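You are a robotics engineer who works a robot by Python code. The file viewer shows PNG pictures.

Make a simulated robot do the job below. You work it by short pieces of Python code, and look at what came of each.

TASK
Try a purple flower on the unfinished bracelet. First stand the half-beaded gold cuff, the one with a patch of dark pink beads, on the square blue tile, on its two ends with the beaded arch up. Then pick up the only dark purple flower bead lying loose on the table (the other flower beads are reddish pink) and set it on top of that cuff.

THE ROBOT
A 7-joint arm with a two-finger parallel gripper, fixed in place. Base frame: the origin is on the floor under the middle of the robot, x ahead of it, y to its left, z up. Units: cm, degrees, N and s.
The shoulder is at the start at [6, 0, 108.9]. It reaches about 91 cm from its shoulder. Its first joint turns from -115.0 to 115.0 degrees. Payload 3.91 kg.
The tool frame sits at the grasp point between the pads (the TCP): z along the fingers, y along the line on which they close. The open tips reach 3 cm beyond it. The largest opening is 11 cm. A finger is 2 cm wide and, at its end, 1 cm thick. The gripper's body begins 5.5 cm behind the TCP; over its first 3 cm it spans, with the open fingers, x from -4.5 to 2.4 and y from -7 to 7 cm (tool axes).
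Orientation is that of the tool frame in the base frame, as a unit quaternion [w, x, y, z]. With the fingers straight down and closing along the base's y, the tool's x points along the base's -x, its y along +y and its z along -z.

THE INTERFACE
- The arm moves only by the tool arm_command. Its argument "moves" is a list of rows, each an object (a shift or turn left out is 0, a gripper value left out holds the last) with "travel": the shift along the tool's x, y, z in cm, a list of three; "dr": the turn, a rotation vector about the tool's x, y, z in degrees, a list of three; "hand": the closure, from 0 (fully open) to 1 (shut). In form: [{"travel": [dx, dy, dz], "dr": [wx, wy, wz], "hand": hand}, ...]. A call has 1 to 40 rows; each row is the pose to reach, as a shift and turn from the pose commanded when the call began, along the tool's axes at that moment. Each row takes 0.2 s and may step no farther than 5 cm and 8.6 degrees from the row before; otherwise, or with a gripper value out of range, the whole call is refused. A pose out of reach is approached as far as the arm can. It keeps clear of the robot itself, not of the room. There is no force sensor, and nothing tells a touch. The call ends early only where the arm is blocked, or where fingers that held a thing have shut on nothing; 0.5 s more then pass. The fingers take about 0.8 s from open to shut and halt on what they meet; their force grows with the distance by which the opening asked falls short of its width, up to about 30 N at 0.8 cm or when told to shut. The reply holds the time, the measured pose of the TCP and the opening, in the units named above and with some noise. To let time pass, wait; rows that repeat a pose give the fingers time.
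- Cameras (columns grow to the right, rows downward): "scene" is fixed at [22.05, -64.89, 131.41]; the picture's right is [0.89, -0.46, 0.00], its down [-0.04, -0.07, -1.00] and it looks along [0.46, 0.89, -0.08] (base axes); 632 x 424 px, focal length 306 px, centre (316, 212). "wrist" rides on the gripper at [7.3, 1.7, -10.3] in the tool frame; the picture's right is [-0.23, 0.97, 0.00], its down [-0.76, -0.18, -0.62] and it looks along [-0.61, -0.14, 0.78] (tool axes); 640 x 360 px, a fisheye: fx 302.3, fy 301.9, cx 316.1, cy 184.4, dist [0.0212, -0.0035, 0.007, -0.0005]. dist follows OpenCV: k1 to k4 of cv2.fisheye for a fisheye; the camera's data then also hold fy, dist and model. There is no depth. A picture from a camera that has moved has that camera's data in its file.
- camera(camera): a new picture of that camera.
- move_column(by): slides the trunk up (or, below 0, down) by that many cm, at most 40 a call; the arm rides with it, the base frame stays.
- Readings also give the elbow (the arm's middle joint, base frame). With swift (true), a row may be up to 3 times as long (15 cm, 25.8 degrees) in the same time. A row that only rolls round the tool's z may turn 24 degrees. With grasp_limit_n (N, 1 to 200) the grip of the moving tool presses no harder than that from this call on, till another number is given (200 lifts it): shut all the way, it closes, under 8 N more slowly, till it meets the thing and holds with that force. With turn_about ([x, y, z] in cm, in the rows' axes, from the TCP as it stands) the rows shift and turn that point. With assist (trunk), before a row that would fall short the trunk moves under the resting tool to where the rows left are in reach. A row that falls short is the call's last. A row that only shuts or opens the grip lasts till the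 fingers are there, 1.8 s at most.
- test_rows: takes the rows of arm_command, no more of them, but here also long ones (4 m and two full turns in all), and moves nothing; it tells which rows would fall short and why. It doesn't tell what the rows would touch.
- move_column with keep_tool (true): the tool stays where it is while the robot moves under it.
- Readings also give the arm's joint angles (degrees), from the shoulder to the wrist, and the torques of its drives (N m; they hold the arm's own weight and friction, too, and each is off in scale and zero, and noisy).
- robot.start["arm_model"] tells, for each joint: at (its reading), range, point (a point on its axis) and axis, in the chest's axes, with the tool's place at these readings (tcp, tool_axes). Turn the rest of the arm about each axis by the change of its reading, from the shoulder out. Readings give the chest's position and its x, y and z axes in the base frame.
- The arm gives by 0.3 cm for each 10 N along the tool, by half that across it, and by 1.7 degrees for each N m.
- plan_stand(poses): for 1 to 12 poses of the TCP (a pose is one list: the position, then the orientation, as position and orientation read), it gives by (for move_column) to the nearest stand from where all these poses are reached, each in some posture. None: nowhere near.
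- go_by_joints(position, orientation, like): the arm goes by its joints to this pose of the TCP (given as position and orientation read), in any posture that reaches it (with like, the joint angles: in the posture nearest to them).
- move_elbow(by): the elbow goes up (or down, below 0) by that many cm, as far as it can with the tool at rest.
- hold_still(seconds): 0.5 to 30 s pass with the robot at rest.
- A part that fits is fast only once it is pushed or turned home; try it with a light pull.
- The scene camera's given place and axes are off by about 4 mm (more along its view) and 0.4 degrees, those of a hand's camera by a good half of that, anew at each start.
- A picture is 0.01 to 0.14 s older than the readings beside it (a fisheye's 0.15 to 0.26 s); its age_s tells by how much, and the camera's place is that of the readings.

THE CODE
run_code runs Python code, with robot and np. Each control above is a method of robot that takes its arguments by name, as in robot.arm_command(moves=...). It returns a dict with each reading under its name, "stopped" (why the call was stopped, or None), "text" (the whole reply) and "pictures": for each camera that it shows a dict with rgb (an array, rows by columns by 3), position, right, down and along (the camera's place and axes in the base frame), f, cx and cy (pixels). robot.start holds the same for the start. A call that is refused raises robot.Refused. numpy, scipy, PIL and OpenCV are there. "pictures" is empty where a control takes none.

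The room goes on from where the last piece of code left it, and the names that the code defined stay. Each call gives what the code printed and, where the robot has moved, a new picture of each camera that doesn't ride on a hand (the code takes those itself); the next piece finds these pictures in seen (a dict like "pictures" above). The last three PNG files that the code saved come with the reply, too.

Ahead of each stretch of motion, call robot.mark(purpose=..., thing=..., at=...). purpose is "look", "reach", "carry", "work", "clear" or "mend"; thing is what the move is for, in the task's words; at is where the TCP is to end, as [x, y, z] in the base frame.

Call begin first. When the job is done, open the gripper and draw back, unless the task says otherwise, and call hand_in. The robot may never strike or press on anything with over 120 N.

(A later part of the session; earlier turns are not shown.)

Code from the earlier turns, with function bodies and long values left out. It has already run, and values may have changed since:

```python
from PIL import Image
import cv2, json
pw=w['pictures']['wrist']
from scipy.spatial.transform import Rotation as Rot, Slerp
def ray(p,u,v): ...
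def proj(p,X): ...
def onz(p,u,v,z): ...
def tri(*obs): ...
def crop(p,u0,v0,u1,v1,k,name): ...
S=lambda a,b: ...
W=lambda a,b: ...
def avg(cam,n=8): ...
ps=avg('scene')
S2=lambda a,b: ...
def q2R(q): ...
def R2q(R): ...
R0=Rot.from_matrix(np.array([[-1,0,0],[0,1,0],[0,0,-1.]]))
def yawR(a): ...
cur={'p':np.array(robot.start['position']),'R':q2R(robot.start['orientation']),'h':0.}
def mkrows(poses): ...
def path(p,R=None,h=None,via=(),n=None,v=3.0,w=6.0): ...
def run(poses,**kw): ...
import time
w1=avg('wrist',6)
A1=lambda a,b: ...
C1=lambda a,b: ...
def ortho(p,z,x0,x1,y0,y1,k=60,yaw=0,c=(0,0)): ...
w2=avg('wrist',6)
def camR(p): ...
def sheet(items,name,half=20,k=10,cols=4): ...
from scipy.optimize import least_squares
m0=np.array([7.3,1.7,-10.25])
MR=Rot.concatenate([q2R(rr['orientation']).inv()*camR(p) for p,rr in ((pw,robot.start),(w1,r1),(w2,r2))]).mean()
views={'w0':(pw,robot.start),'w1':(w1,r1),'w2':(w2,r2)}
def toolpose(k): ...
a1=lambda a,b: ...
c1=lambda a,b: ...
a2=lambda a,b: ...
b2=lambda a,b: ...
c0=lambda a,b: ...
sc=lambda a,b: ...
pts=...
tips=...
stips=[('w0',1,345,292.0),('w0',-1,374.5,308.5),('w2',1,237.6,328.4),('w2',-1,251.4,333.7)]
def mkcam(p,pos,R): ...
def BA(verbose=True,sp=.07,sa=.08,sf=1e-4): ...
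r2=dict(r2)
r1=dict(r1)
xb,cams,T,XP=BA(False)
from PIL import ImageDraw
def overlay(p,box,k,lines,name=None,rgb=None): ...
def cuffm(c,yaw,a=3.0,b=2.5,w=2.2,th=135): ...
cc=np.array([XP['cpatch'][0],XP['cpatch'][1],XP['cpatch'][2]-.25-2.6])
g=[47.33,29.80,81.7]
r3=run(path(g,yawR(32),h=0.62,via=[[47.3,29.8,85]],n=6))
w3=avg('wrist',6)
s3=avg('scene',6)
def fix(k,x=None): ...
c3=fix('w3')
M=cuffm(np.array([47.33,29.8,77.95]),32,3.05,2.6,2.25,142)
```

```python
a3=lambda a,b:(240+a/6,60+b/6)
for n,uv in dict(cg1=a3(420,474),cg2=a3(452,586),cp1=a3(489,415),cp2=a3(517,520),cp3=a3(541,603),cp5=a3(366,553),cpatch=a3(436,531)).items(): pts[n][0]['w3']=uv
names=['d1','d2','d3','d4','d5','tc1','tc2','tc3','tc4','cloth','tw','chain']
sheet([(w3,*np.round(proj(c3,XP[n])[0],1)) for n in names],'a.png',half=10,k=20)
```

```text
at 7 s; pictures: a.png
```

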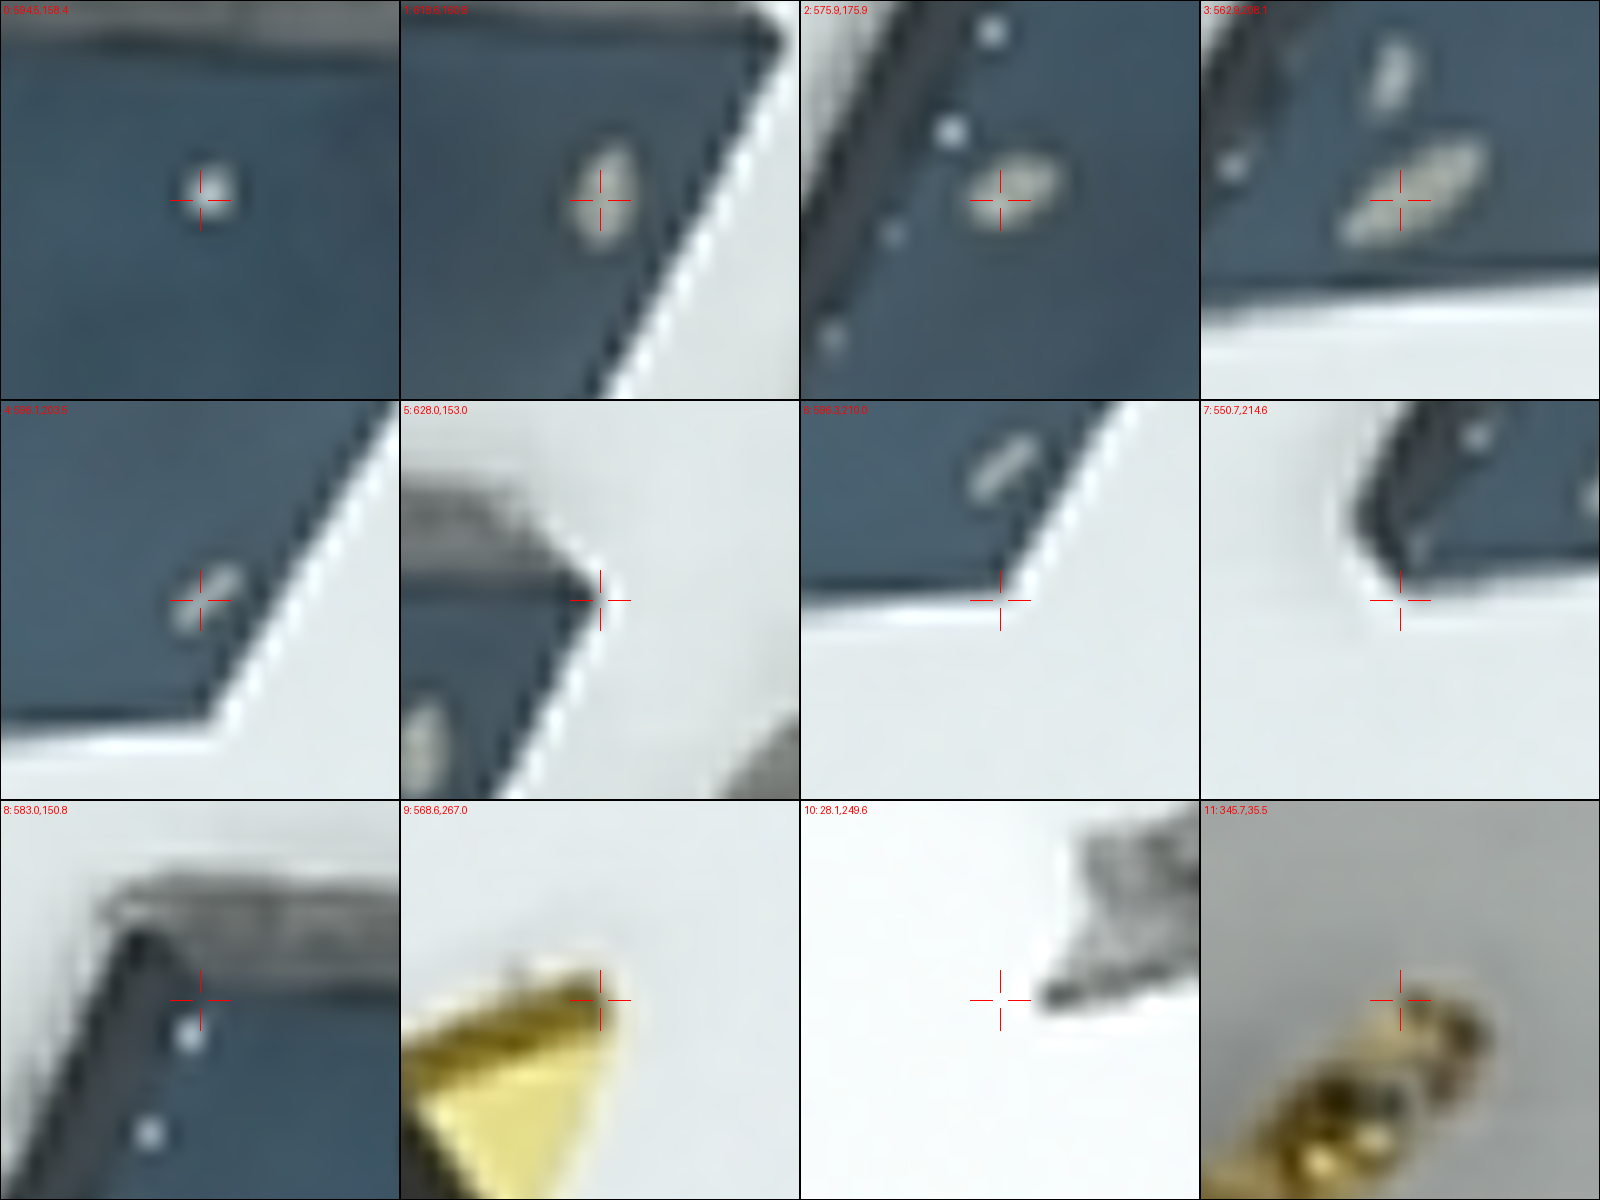

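```python
def addobs(k,c,d,kk=20):
    for n,(dx,dy) in d.items(): pts[n][0][k]=tuple(np.round(proj(c,XP[n])[0],1)+np.array([dx,dy])/kk)
addobs('w3',c3,dict(d1=(9,-7),d2=(5,-3),d3=(13,-9),d4=(14,-6),d5=(8,0),tc1=(6,-8),tc2=(6,-7),tc3=(3,-4),tc4=(5,-6),cloth=(5,-15),tw=(35,3),chain=(65,10)))
print(proj(c3,XP['tc4']-[0,0,.6])-proj(c3,XP['tc4']),proj(c3,XP['tc3']-[0,0,.6])-proj(c3,XP['tc3']))
tips+= [('w3',1,-1,*a3(158,397)),('w3',-1,-1,*a3(223,578)),('w3',1,1,*a3(678,288))]
for n in pts:
    if pts[n][1]=='tile': pts[n]=(pts[n][0],.58,.05)
xb,cams,T,XP=BA()
p,R=T['w3']
for n in ['cg1','cg2','cpatch','cp2','cp5']: print(n,R.inv().apply(XP[n]-p))
M=cuffm(np.array([p[0],p[1],XP['cpatch'][2]-2.85]),32,3.05,2.6,2.25,142)
overlay(cams['w3'],(240,50,400,200),6,M,'a.png')
```

```text
[[-4.31  -4.089]] [[-3.108 -4.439]]
cost 40.14904956695173 n 142
mount [-0.241  0.067  0.158 -0.241  0.138 -0.021] scene [-0.34   0.506  0.329 -0.434  0.685 -0.369] zt,tile,fw,f [75.728  0.5    0.933  0.     0.   ] sd [0.107 0.3   0.011 0.    0.   ]
w0 [ 65.014  -5.693 106.49 ] [ 0.074 -0.027 -0.036 -0.075 -0.033  0.028]
w1 [45.619 29.866 94.024] [-0.131  0.067 -0.067 -0.021  0.015  0.139]
w2 [46.144 29.143 87.597] [ 0.032  0.052  0.021  0.074 -0.029 -0.225]
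w3 [47.414 29.914 81.74 ] [ 0.007 -0.113  0.112  0.007  0.066 -0.001]
purple [59.848 33.821 75.92 ]
pinkA [58.587 37.589 75.924]
pinkB [64.503 36.31  75.942]
g1 [70.196 27.704 75.873]
g2 [68.128 29.353 75.889]
g3 [67.495 30.034 75.905]
tw [73.602  1.18  76.415]
stain [ 94.425 -14.616  75.726]
corner [105.361 -34.59   75.722]
cloth [54.707 66.367 75.876]
d1 [42.059 52.779 76.305]
d2 [40.841 56.535 76.306]
d3 [44.235 52.123 76.305]
d4 [47.479 53.994 76.311]
d5 [45.54  58.553 76.316]
tc1 [39.679 57.115 76.298]
tc2 [46.131 59.599 76.302]
tc3 [48.603 53.12  76.286]
tc4 [42.139 50.648 76.289]
cg1 [46.728 29.552 80.603]
cg2 [47.575 30.086 80.586]
cp1 [46.148 29.872 80.548]
cp2 [46.776 30.287 80.788]
cp3 [47.441 30.724 80.713]
cp5 [47.561 29.404 80.502]
chain [42.745 30.251 75.873]
cpatch [47.111 29.804 80.674]
('tip', 'w1', 1, 1, array([-1.063,  0.291]))
('tip', 'w3', 1, -1, array([ 0.84 , -0.152]))
('tip', 'w3', -1, -1, array([1.063, 0.427]))
('tip', 'w3', 1, 1, array([-1.055,  0.184]))
cg1 [0.769 0.055 1.14 ]
cg2 [-0.233  0.059  1.153]
cpatch [0.31  0.065 1.067]
cp2 [0.339 0.653 0.954]
cp5 [ 0.139 -0.512  1.238]
at 7 s; pictures: a.png
```

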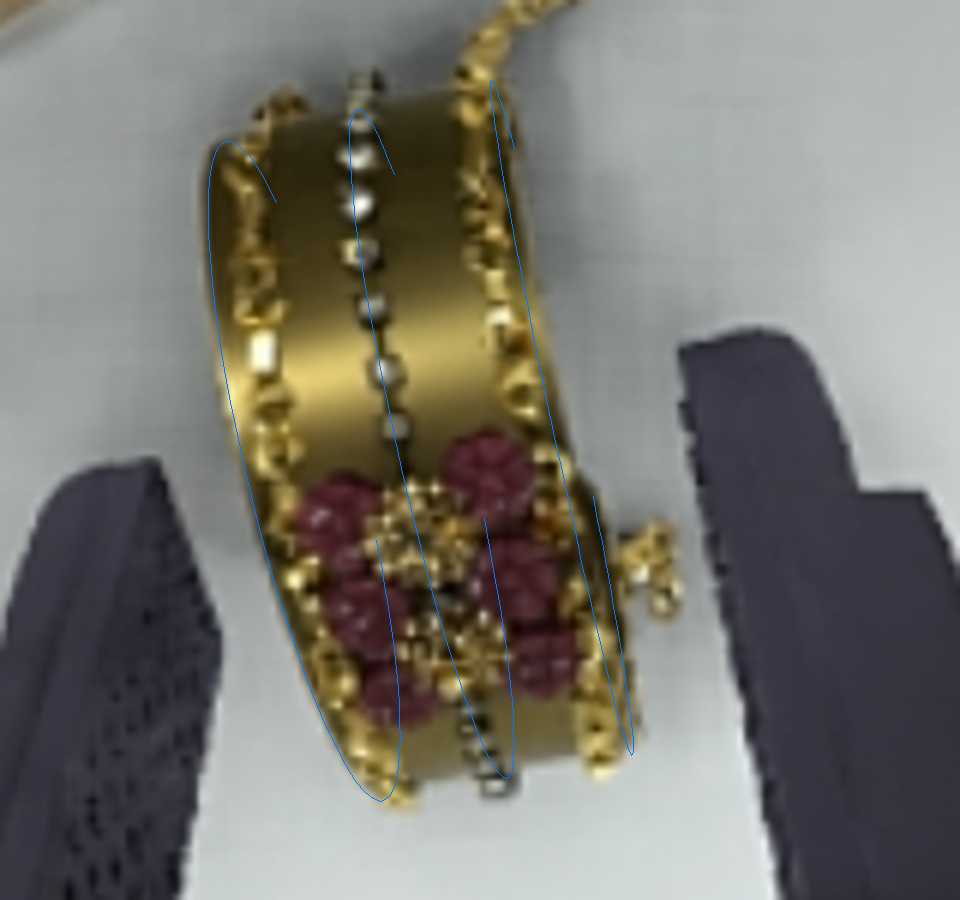

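```python
robot.mark(purpose="reach",thing="half-beaded gold cuff",at=[47.4,29.9,81.7])
cur['p']=np.array([47.41,29.93,81.68])
r4=run([(cur['p'],cur['R'],1.0)],grasp_limit_n=7)
time.sleep(0.35)
w4=avg('wrist',5); views['w4']=(w4,r4); c4=fix('w4'); print(toolpose('w4')[0])
overlay(cams['w3'],(240,20,400,200),6,M,'a.png',rgb=w4['rgb'])
```

```text
stopped None pos [47.41, 29.78, 81.56] err [ 0.   -0.15 -0.12] [ 0.252 -0.047 -0.062] open 2.38 q [-33.0, 54.6, 4.0, 99.2, -6.9, 26.4, 9.5] t 8.8
[47.404 29.827 81.641]
at 9 s; pictures: scene, a.png
```

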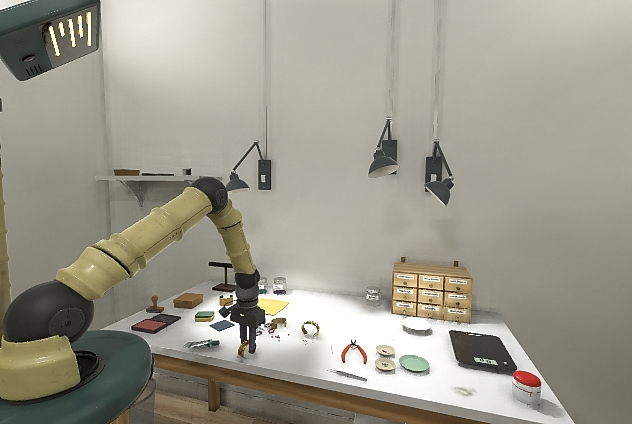

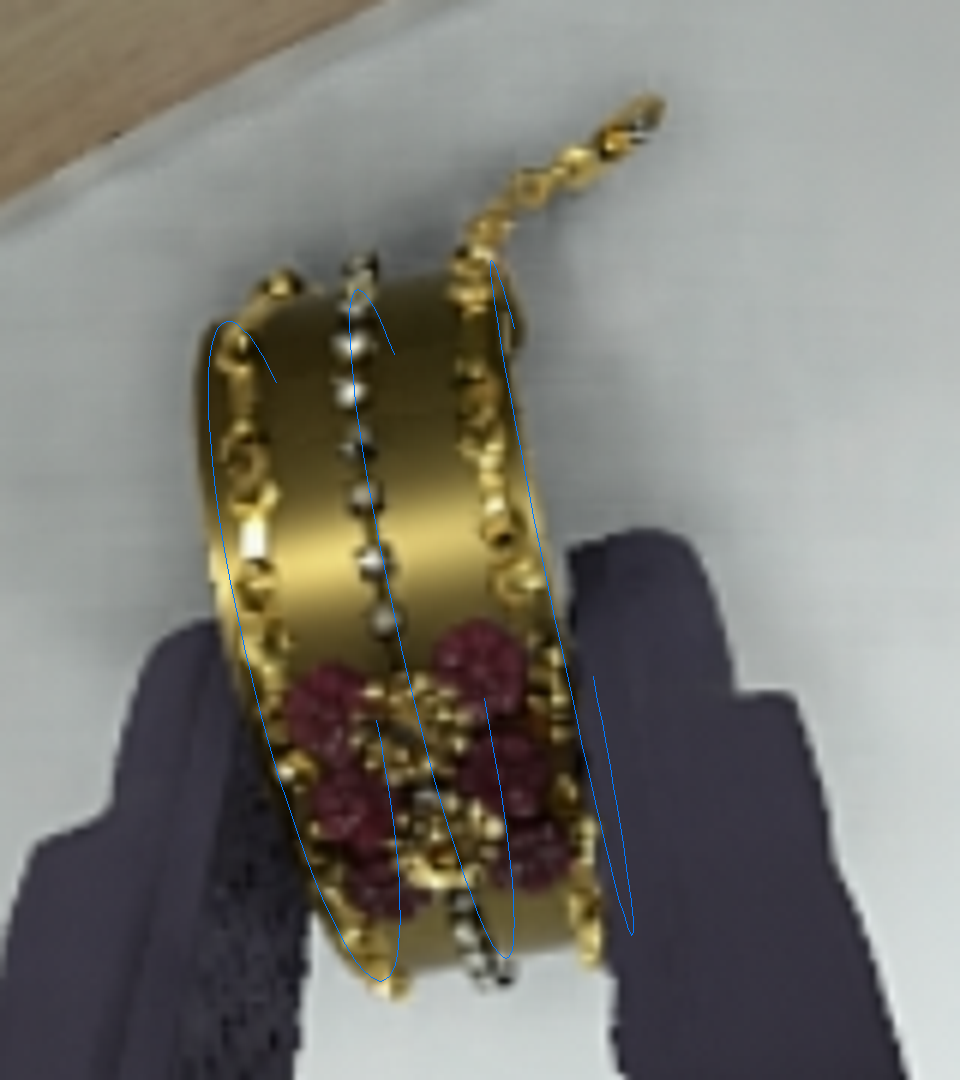

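```python
tc=np.mean([XP[n] for n in ('tc1','tc2','tc3','tc4')],0); print(tc)
pl=np.array([44.33,55.2,82.23])
robot.mark(purpose="carry",thing="half-beaded gold cuff",at=list(pl))
P=path(pl+[0,0,1.3],yawR(22),via=[[47.4,29.9,91],[44.33,55.2,91]],v=2.6)
print(robot.test_rows(moves=mkrows(P))['text'])
r5=run(P)
time.sleep(0.35)
w5=avg('wrist',5); s5=avg('scene',5); views['w5']=(w5,r5); c5=fix('w5'); print(toolpose('w5')[0],r5['trunk travel left (down, up)'])
overlay(cams['w3'],(240,20,400,200),6,M,'a.png',rgb=w5['rgb'])
overlay(c5,(0,0,640,360),2,[[v] for v in XP.values()],'w.png')
crop(s5,185,280,265,345,12,'s.png')
```

```text
[44.138 55.12  76.293]
every row is in reach
stopped None pos [44.34, 55.2, 83.42] err [ 0.01  0.   -0.11] [-0.022  0.113  0.26 ] open 2.37 q [-54.8, 73.5, 1.3, 46.6, -1.3, 59.9, 33.5] t 12.7
[44.339 55.209 83.437] [-67.4, 31.6]
at 13 s; pictures: scene, a.png, w.png, s.png
```

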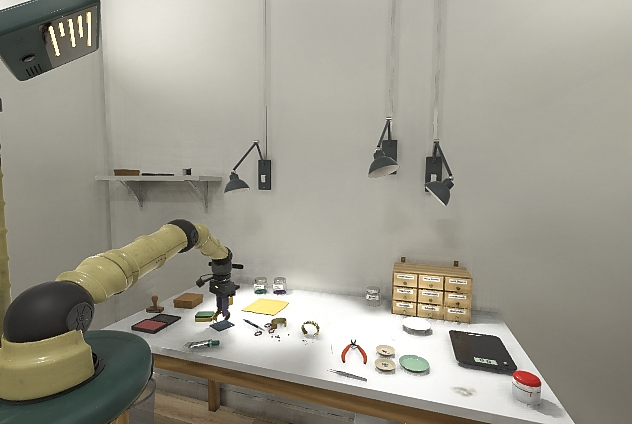

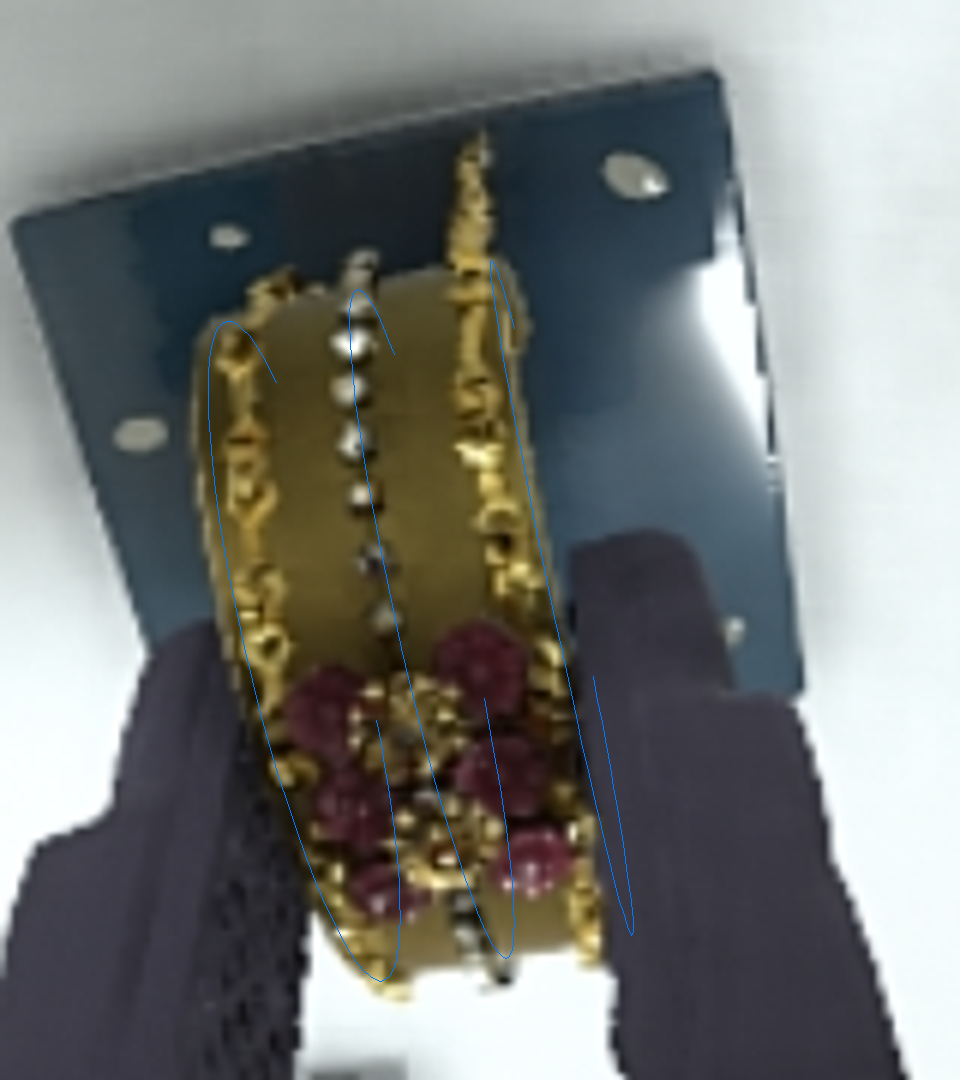

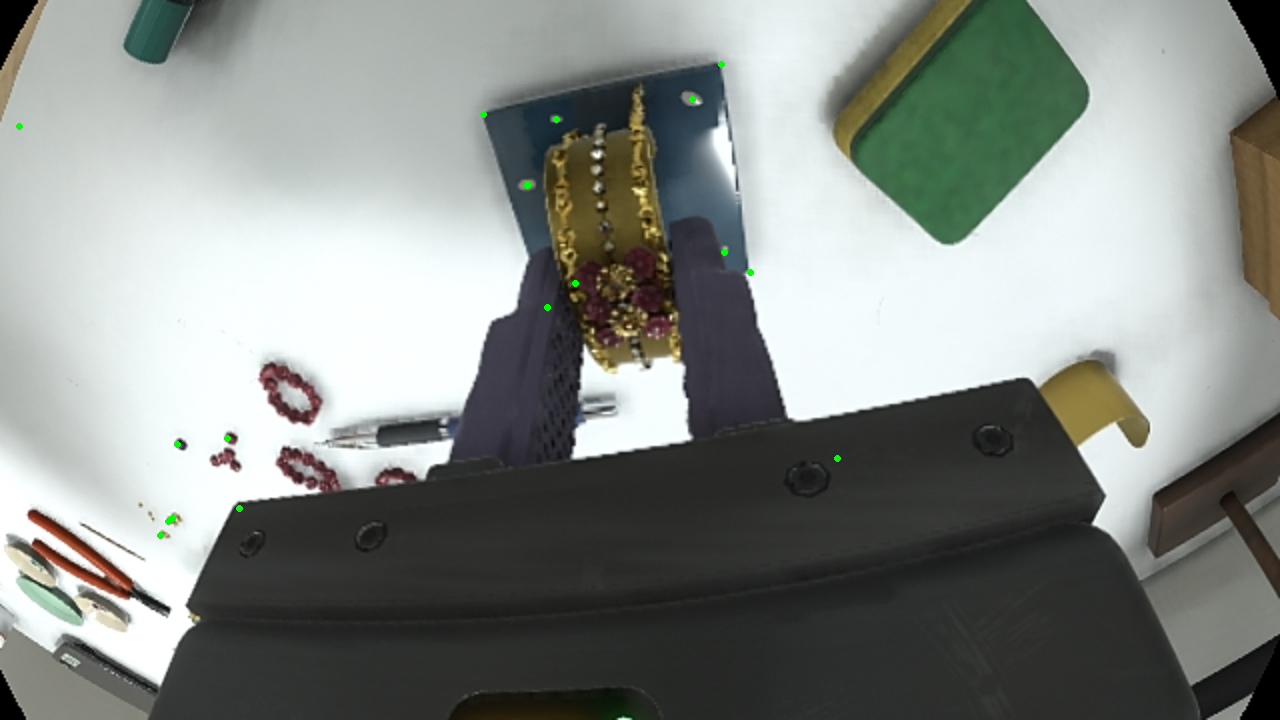

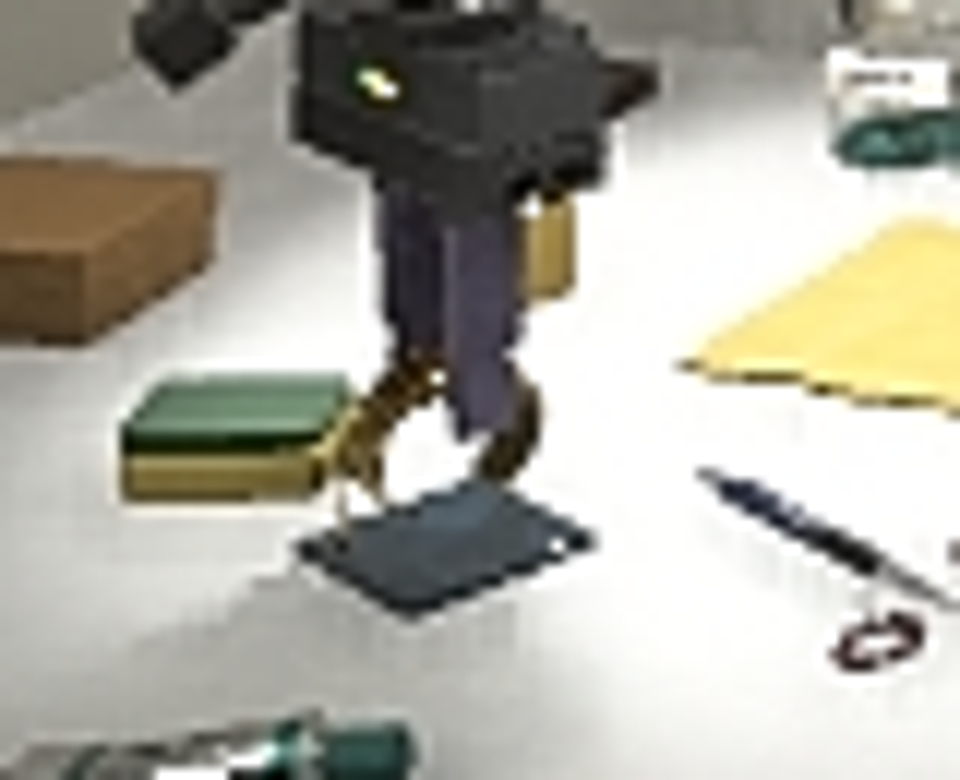

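```python
def blob(p,u,v,r=6,dark=True):
    g=p['rgb'].astype(float)[...,1]
    for _ in range(3):
        yy,xx=np.mgrid[int(v)-r-2:int(v)+r+3,int(u)-r-2:int(u)+r+3]; a=g[yy,xx]; d=np.hypot(xx+.5-u,yy+.5-v)
        bg=np.median(a[(d>r)&(d<r+2)]); w=(bg-a if dark else a-bg); w=np.clip((w/w[d<r].max()-.1)/.6,0,1)*(d<=r)
        u=(w*(xx+.5)).sum()/w.sum(); v=(w*(yy+.5)).sum()/w.sum()
    return u,v
a5=lambda a,b:(240+a/6,20+b/6)
for n,uv in dict(d1=a5(228,237),d2=a5(635,176),d3=a5(140,435),tc1=a5(720,67),tc4=a5(8,218)).items(): pts[n][0]['w5']=uv
for n in ('purple','pinkA'): pts[n][0]['w5']=blob(w5,*proj(c5,XP[n])[0],r=5)
for n in ('g1',): pts[n][0]['w5']=blob(w5,*proj(c5,XP[n])[0]+[2,0],r=4)
sheet([(w5,*pts[n][0]['w5']) for n in pts if 'w5' in pts[n][0]],'a.png',half=10,k=20)
views.pop('w4'); pts['chain']=(pts['chain'][0],.1,.15)
xb,cams,T,XP=BA()
```

```text
cost 45.19799930351744 n 158
mount [-0.22   0.103  0.172 -0.362  0.031 -0.042] scene [-0.42   0.425  0.12  -0.439  0.73  -0.447] zt,tile,fw,f [75.694  0.5    0.934 -0.     0.   ] sd [0.079 0.3   0.011 0.    0.   ]
w0 [ 65.032  -5.682 106.512] [ 0.092 -0.015 -0.013 -0.034 -0.034  0.032]
w1 [45.593 29.882 94.004] [-0.156  0.082 -0.087 -0.034  0.003  0.2  ]
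w2 [46.134 29.144 87.579] [ 0.021  0.053  0.003  0.068 -0.029 -0.168]
w3 [47.413 29.908 81.726] [ 0.006 -0.119  0.098  0.001  0.069  0.046]
w5 [44.349 55.188 83.453] [ 0.01  -0.02   0.015 -0.021 -0.017 -0.105]
purple [59.946 33.848 75.849]
pinkA [58.662 37.622 75.855]
pinkB [64.593 36.326 75.886]
g1 [70.317 27.722 75.8  ]
g2 [68.225 29.352 75.849]
g3 [67.59  30.035 75.863]
tw [73.654  1.144 76.475]
stain [ 94.59  -14.692  75.692]
corner [106.04  -35.203  75.692]
cloth [54.708 66.346 75.846]
d1 [42.064 52.749 76.272]
d2 [40.852 56.482 76.277]
d3 [44.242 52.078 76.289]
d4 [47.481 53.977 76.278]
d5 [45.539 58.52  76.283]
tc1 [39.669 57.055 76.267]
tc2 [46.131 59.565 76.268]
tc3 [48.607 53.108 76.253]
tc4 [42.125 50.593 76.272]
cg1 [46.741 29.555 80.551]
cg2 [47.588 30.09  80.542]
cp1 [46.161 29.877 80.492]
cp2 [46.787 30.292 80.74 ]
cp3 [47.451 30.729 80.671]
cp5 [47.575 29.407 80.456]
chain [42.753 30.245 75.841]
cpatch [47.124 29.808 80.626]
('tip', 'w1', 1, 1, array([-1.114,  0.31 ]))
('tip', 'w3', 1, -1, array([ 0.797, -0.145]))
('tip', 'w3', -1, -1, array([1.067, 0.417]))
('tip', 'w3', 1, 1, array([-1.122,  0.204]))
at 13 s; pictures: a.png
```

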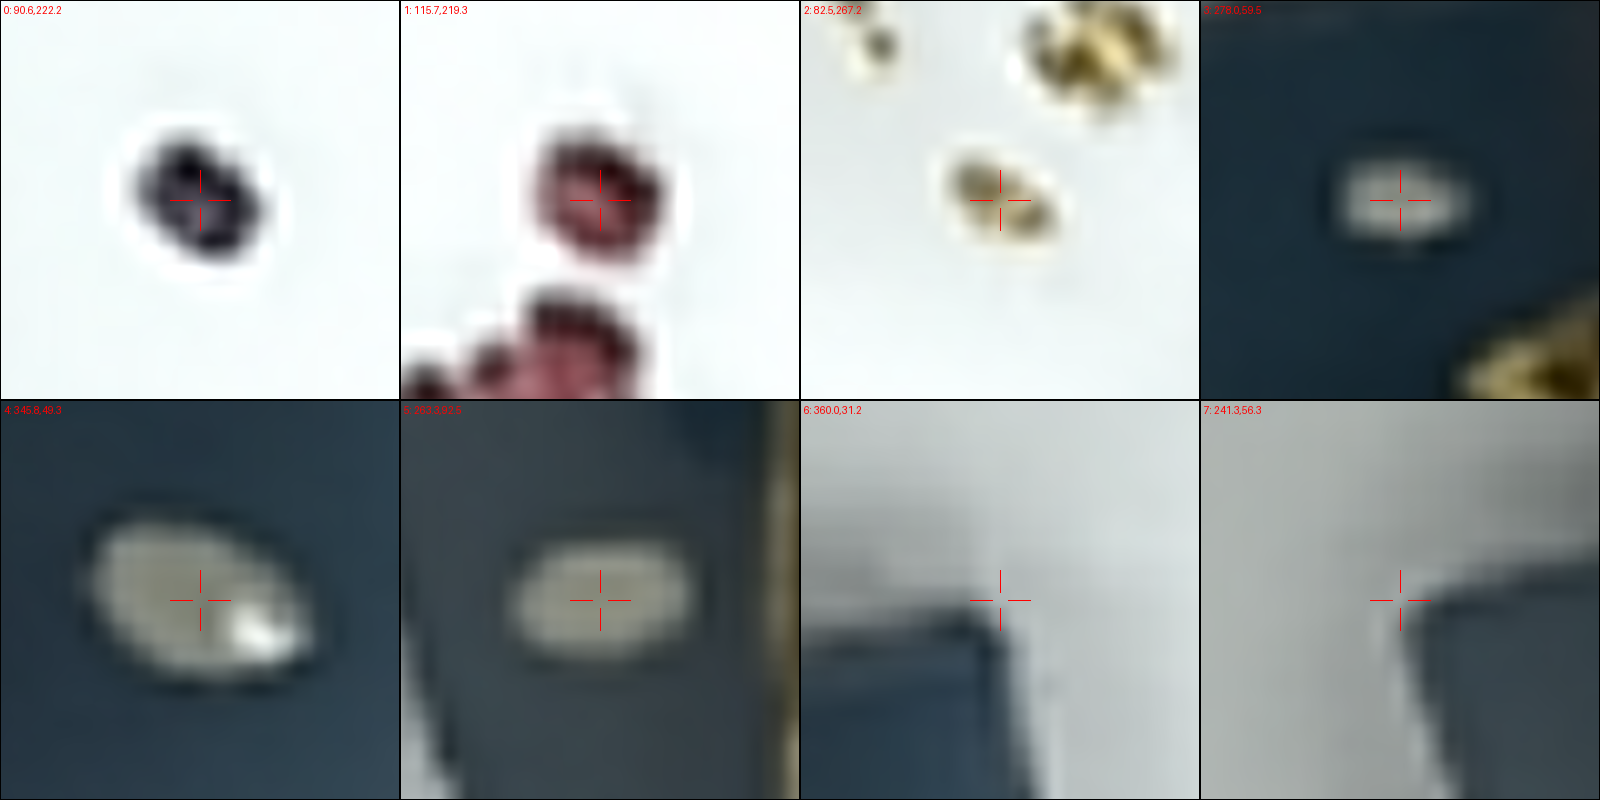

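```python
cur['p']=np.array([44.34,55.2,83.47])
robot.mark(purpose="carry",thing="half-beaded gold cuff",at=[44.3,55.2,82.22])
r6=run(path([44.3,55.18,82.22],n=6))
time.sleep(0.35)
w6=avg('wrist',5); s6=avg('scene',5); views['w6']=(w6,r6); c6=fix('w6'); print(toolpose('w6')[0],r5['joint torques'],r6['joint torques'])
overlay(cams['w3'],(230,20,390,200),6,M,'a.png',rgb=w6['rgb'])
crop(s6,185,280,265,345,12,'s.png')
def pnp(k,obs,sp=.1,sa=.12):
    p,R=toolpose(k)
    def cam(d):
        p2=p+d[:3];R2=Rot.from_rotvec(d[3:],degrees=True)*R
        return mkcam(views[k][0],p2+R2.apply(m0+xb[:3]),R2*MR*Rot.from_rotvec(xb[3:6],degrees=True)),p2,R2
    f=lambda d:np.concatenate([d/[sp,sp,sp,sa,sa,sa]]+[(proj(cam(d)[0],XP[n])[0]-uv)/.3 for n,uv in obs.items()])
    s_=least_squares(f,np.zeros(6)); print('pnp',k,cam(s_.x)[1],s_.x,s_.cost); return cam(s_.x)
o6={n:blob(w6,*proj(c6,XP[n])[0],r=r_,dark=dk) for n,r_,dk in (('d1',6,False),('d2',9,False),('d3',6,False),('purple',5,True),('pinkA',5,True))}
c6,p6,R6=pnp('w6',o6)
def shift(pa,pb,box):
    u0,v0,u1,v1=box; g=lambda p:p['rgb'][v0:v1,u0:u1].astype(np.float32).mean(2)
    Wm=np.eye(2,3,dtype=np.float32); cc,Wm=cv2.findTransformECC(g(pa),g(pb),Wm,cv2.MOTION_TRANSLATION); return cc,Wm[:,2]
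print(shift(w5,w6,(285,120,335,175)),shift(w5,w6,(285,68,315,115)))
```

```text
stopped None pos [44.28, 55.09, 82.18] err [-0.02 -0.09 -0.04] [0.113 0.022 0.26 ] open 2.37 q [-54.8, 74.7, 1.3, 46.2, -1.4, 59.0, 33.5] t 14.8
[44.214 55.192 82.211] [0.46, -38.25, 1.76, -9.3, 0.01, -0.15, 0.07] [0.2, -36.04, 1.26, -9.9, 0.0, -0.1, 0.1]
pnp w6 [44.285 55.195 82.212] [ 0.071  0.003  0.001  0.009  0.01  -0.086] 0.9822677181875685
(0.9843891014808647, array([0.024, 0.031], dtype=float32)) (0.9230382947406411, array([-0.013, -0.114], dtype=float32))
at 16 s; pictures: scene, a.png, s.png
```

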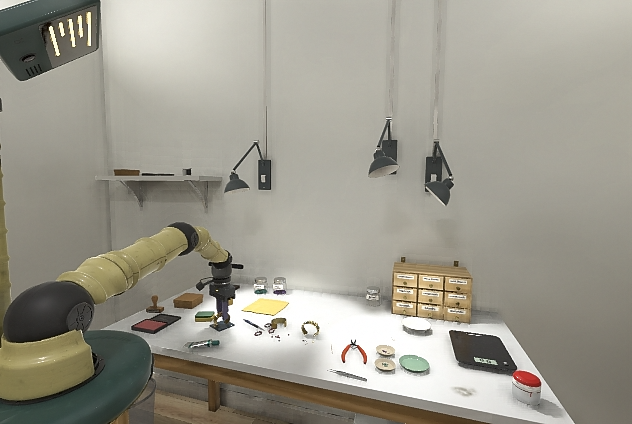

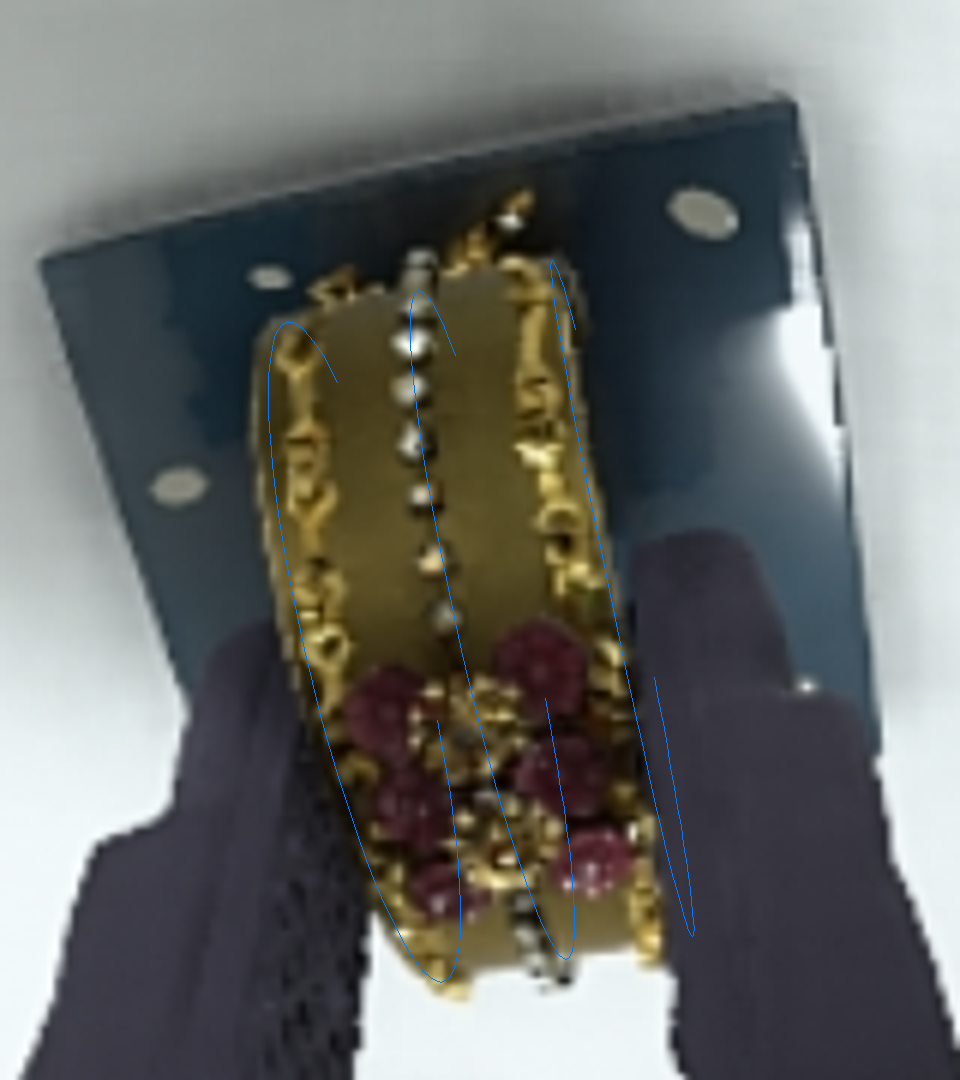

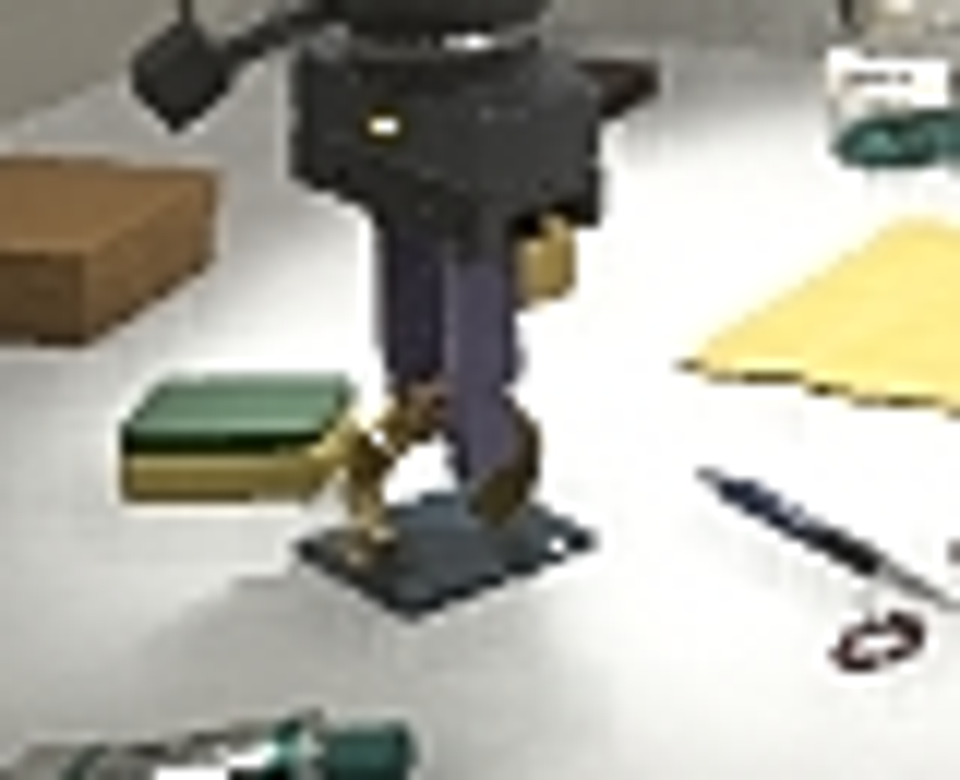

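```python
robot.mark(purpose="clear",thing="half-beaded gold cuff",at=[44.3,55.2,82.22])
r7=run([(cur['p'],cur['R'],0.64)])
time.sleep(0.35)
w7=avg('wrist',5); s7=avg('scene',5); views['w7']=(w7,r7); c7=fix('w7')
overlay(cams['w3'],(230,20,390,200),6,M,'a.png',rgb=w7['rgb'])
crop(s7,185,280,265,345,12,'s.png')
o7={n:blob(w7,*proj(c7,XP[n])[0],r=r_,dark=dk) for n,r_,dk in (('d1',6,False),('d2',9,False),('d3',6,False),('purple',5,True),('pinkA',5,True))}
c7,p7,R7=pnp('w7',o7)
print(shift(w6,w7,(285,120,335,175)),shift(w6,w7,(285,68,315,115)))
```

```text
stopped None pos [44.28, 55.11, 82.13] err [-0.02 -0.07 -0.09] [0.   0.   0.26] open 3.97 q [-54.9, 74.8, 1.2, 46.1, -1.4, 59.1, 33.6] t 16.1
pnp w7 [44.292 55.214 82.149] [ 0.077  0.013 -0.011  0.024  0.019 -0.086] 1.0243290799793578
(0.43801733505433915, array([ 3.562, -0.197], dtype=float32)) (0.8742405431906297, array([ 2.212, -0.503], dtype=float32))
at 16 s; pictures: scene, a.png, s.png
```

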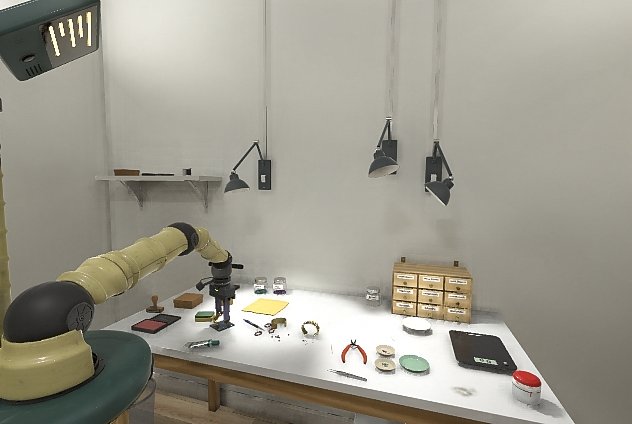

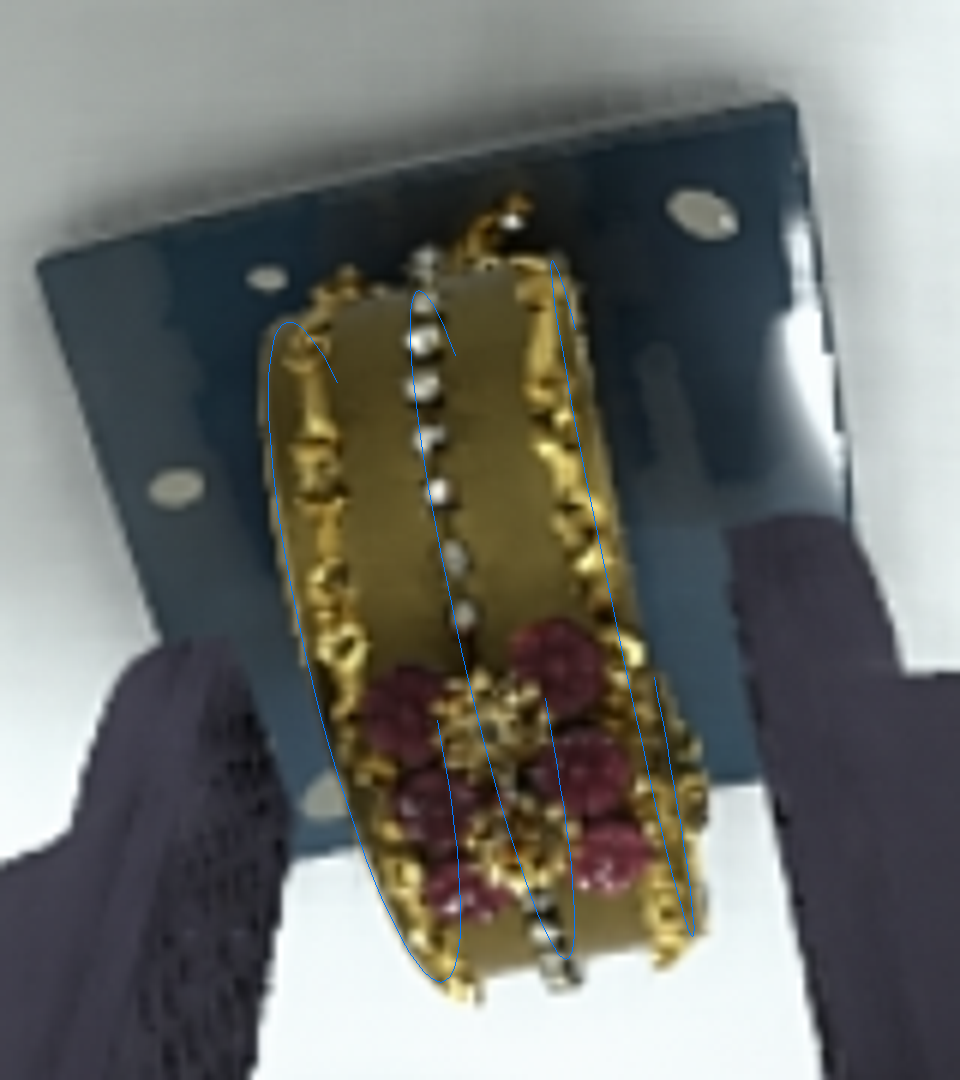

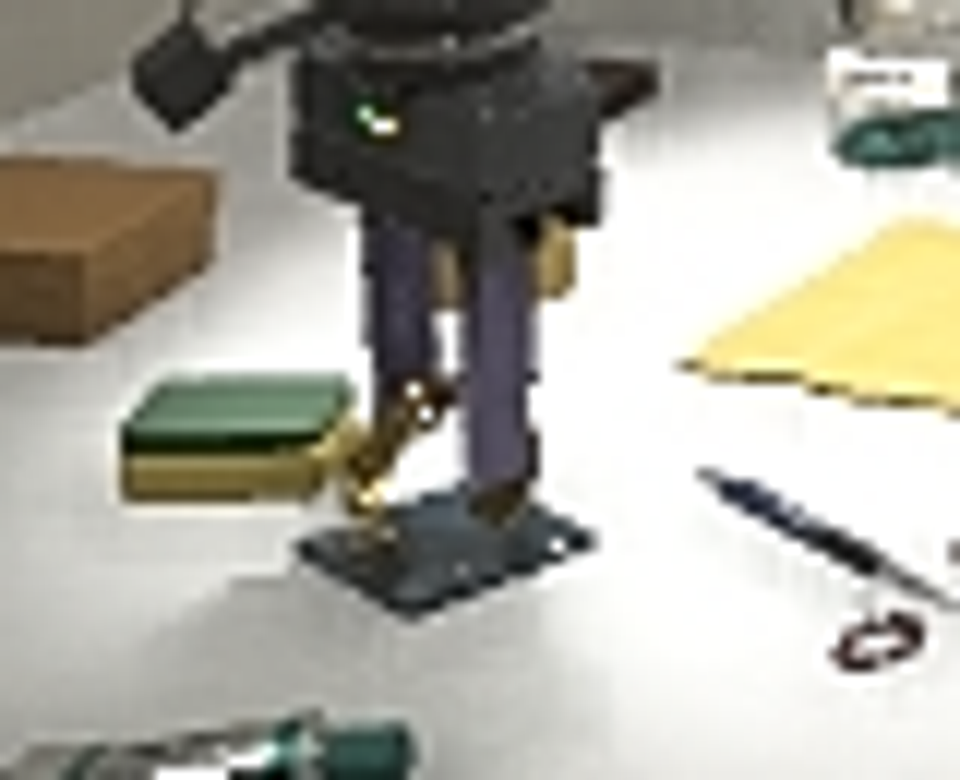

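```python
zt=xb[12]
b1=lambda a,b:(305+a/14,160+b/14)
nb=[onz(cams['w1'],*b1(a,b),zt+.17) for a,b in ((437,392),(520,370),(595,340),(578,420),(698,240))]
for yaw in (22,35,45,55):
    print(yaw,[Rot.from_euler('z',-yaw,degrees=True).apply(n-XP['purple'])[:2].round(2) for n in nb])
cur['p']=np.array([44.3,55.2,82.2])
bp=XP['purple'].copy(); pre=np.array([bp[0],bp[1],zt+3+1.8])
P=path(pre,yawR(50),via=[[44.3,55.2,88],[44.3,55.2,92],[bp[0],bp[1],90]],n=20)
P=[(p,R,0.64+(0.82-0.64)*np.clip((i-6)/8,0,1)) for i,(p,R,h) in enumerate(P)]
for p,R,h in P: print(p,(R*R0.inv()).as_rotvec(degrees=True)[2].round(1),round(h,2))
print(robot.test_rows(moves=mkrows(P))['text'])
```

```text
22 [array([1.48, 1.58]), array([1.36, 2.32]), array([1.14, 3.  ]), array([2.01, 2.76]), array([0.21, 3.98])]
35 [array([1.8 , 1.21]), array([1.85, 1.96]), array([1.79, 2.67]), array([2.58, 2.24]), array([1.1 , 3.83])]
45 [array([1.98, 0.88]), array([2.16, 1.61]), array([2.22, 2.32]), array([2.93, 1.75]), array([1.75, 3.59])]
55 [array([2.1 , 0.52]), array([2.41, 1.21]), array([2.59, 1.9 ]), array([3.19, 1.22]), array([2.34, 3.23])]
[44.3   55.2   82.449] 22.2 0.64
[44.305 55.194 83.163] 22.8 0.64
[44.349 55.133 84.287] 23.7 0.64
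[44.562 54.843 85.726] 24.9 0.64
[45.165 54.019 87.187] 26.4 0.64
[46.194 52.615 88.259] 28.0 0.64
[47.477 50.864 88.878] 29.9 0.64
[48.896 48.928 89.149] 31.9 0.66
[50.384 46.897 89.147] 33.9 0.68
[51.897 44.832 88.918] 36.0 0.71
[53.395 42.788 88.486] 38.1 0.73
[54.838 40.818 87.866] 40.1 0.75
[56.186 38.979 87.068] 42.1 0.77
[57.393 37.331 86.101] 44.0 0.8
[58.41  35.943 84.98 ] 45.6 0.82
[59.181 34.892 83.748] 47.1 0.82
[59.665 34.231 82.511] 48.3 0.82
[59.885 33.931 81.45 ] 49.2 0.82
[59.942 33.853 80.744] 49.8 0.82
[59.946 33.848 80.494] 50.0 0.82
every row is in reach
at 16 s; pictures: scene
```

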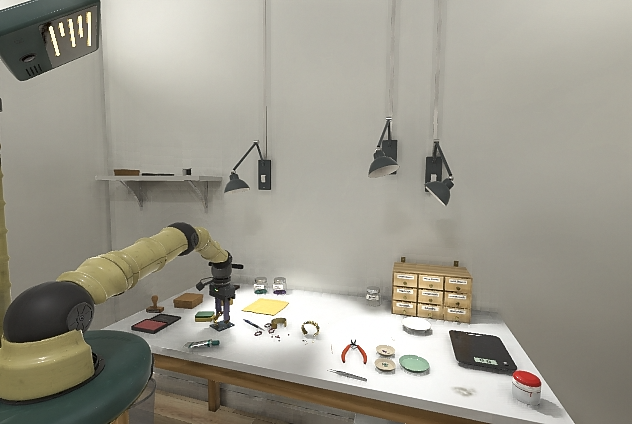

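```python
robot.mark(purpose="reach",thing="dark purple flower bead",at=[float(bp[0]),float(bp[1]),78.75])
r8=run(P)
time.sleep(0.4)
w8=avg('wrist',6); s8=avg('scene',5); views['w8']=(w8,r8); c8=fix('w8'); print(toolpose('w8')[0])
overlay(c8,(0,0,640,360),2,[[v] for v in XP.values()],'w.png')
overlay(c8,(260,80,380,190),9,[[v] for v in XP.values()],'a.png')
crop(s8,200,290,330,365,10,'s.png')
```

```text
stopped None pos [59.96, 33.81, 80.49] err [ 0.014 -0.038 -0.004] [-0.048  0.104  0.055] open 1.86 q [-28.6, 70.1, 7.8, 61.3, -9.7, 49.4, -12.4] t 20.6
[59.88  33.806 80.563]
at 21 s; pictures: scene, w.png, a.png, s.png
```

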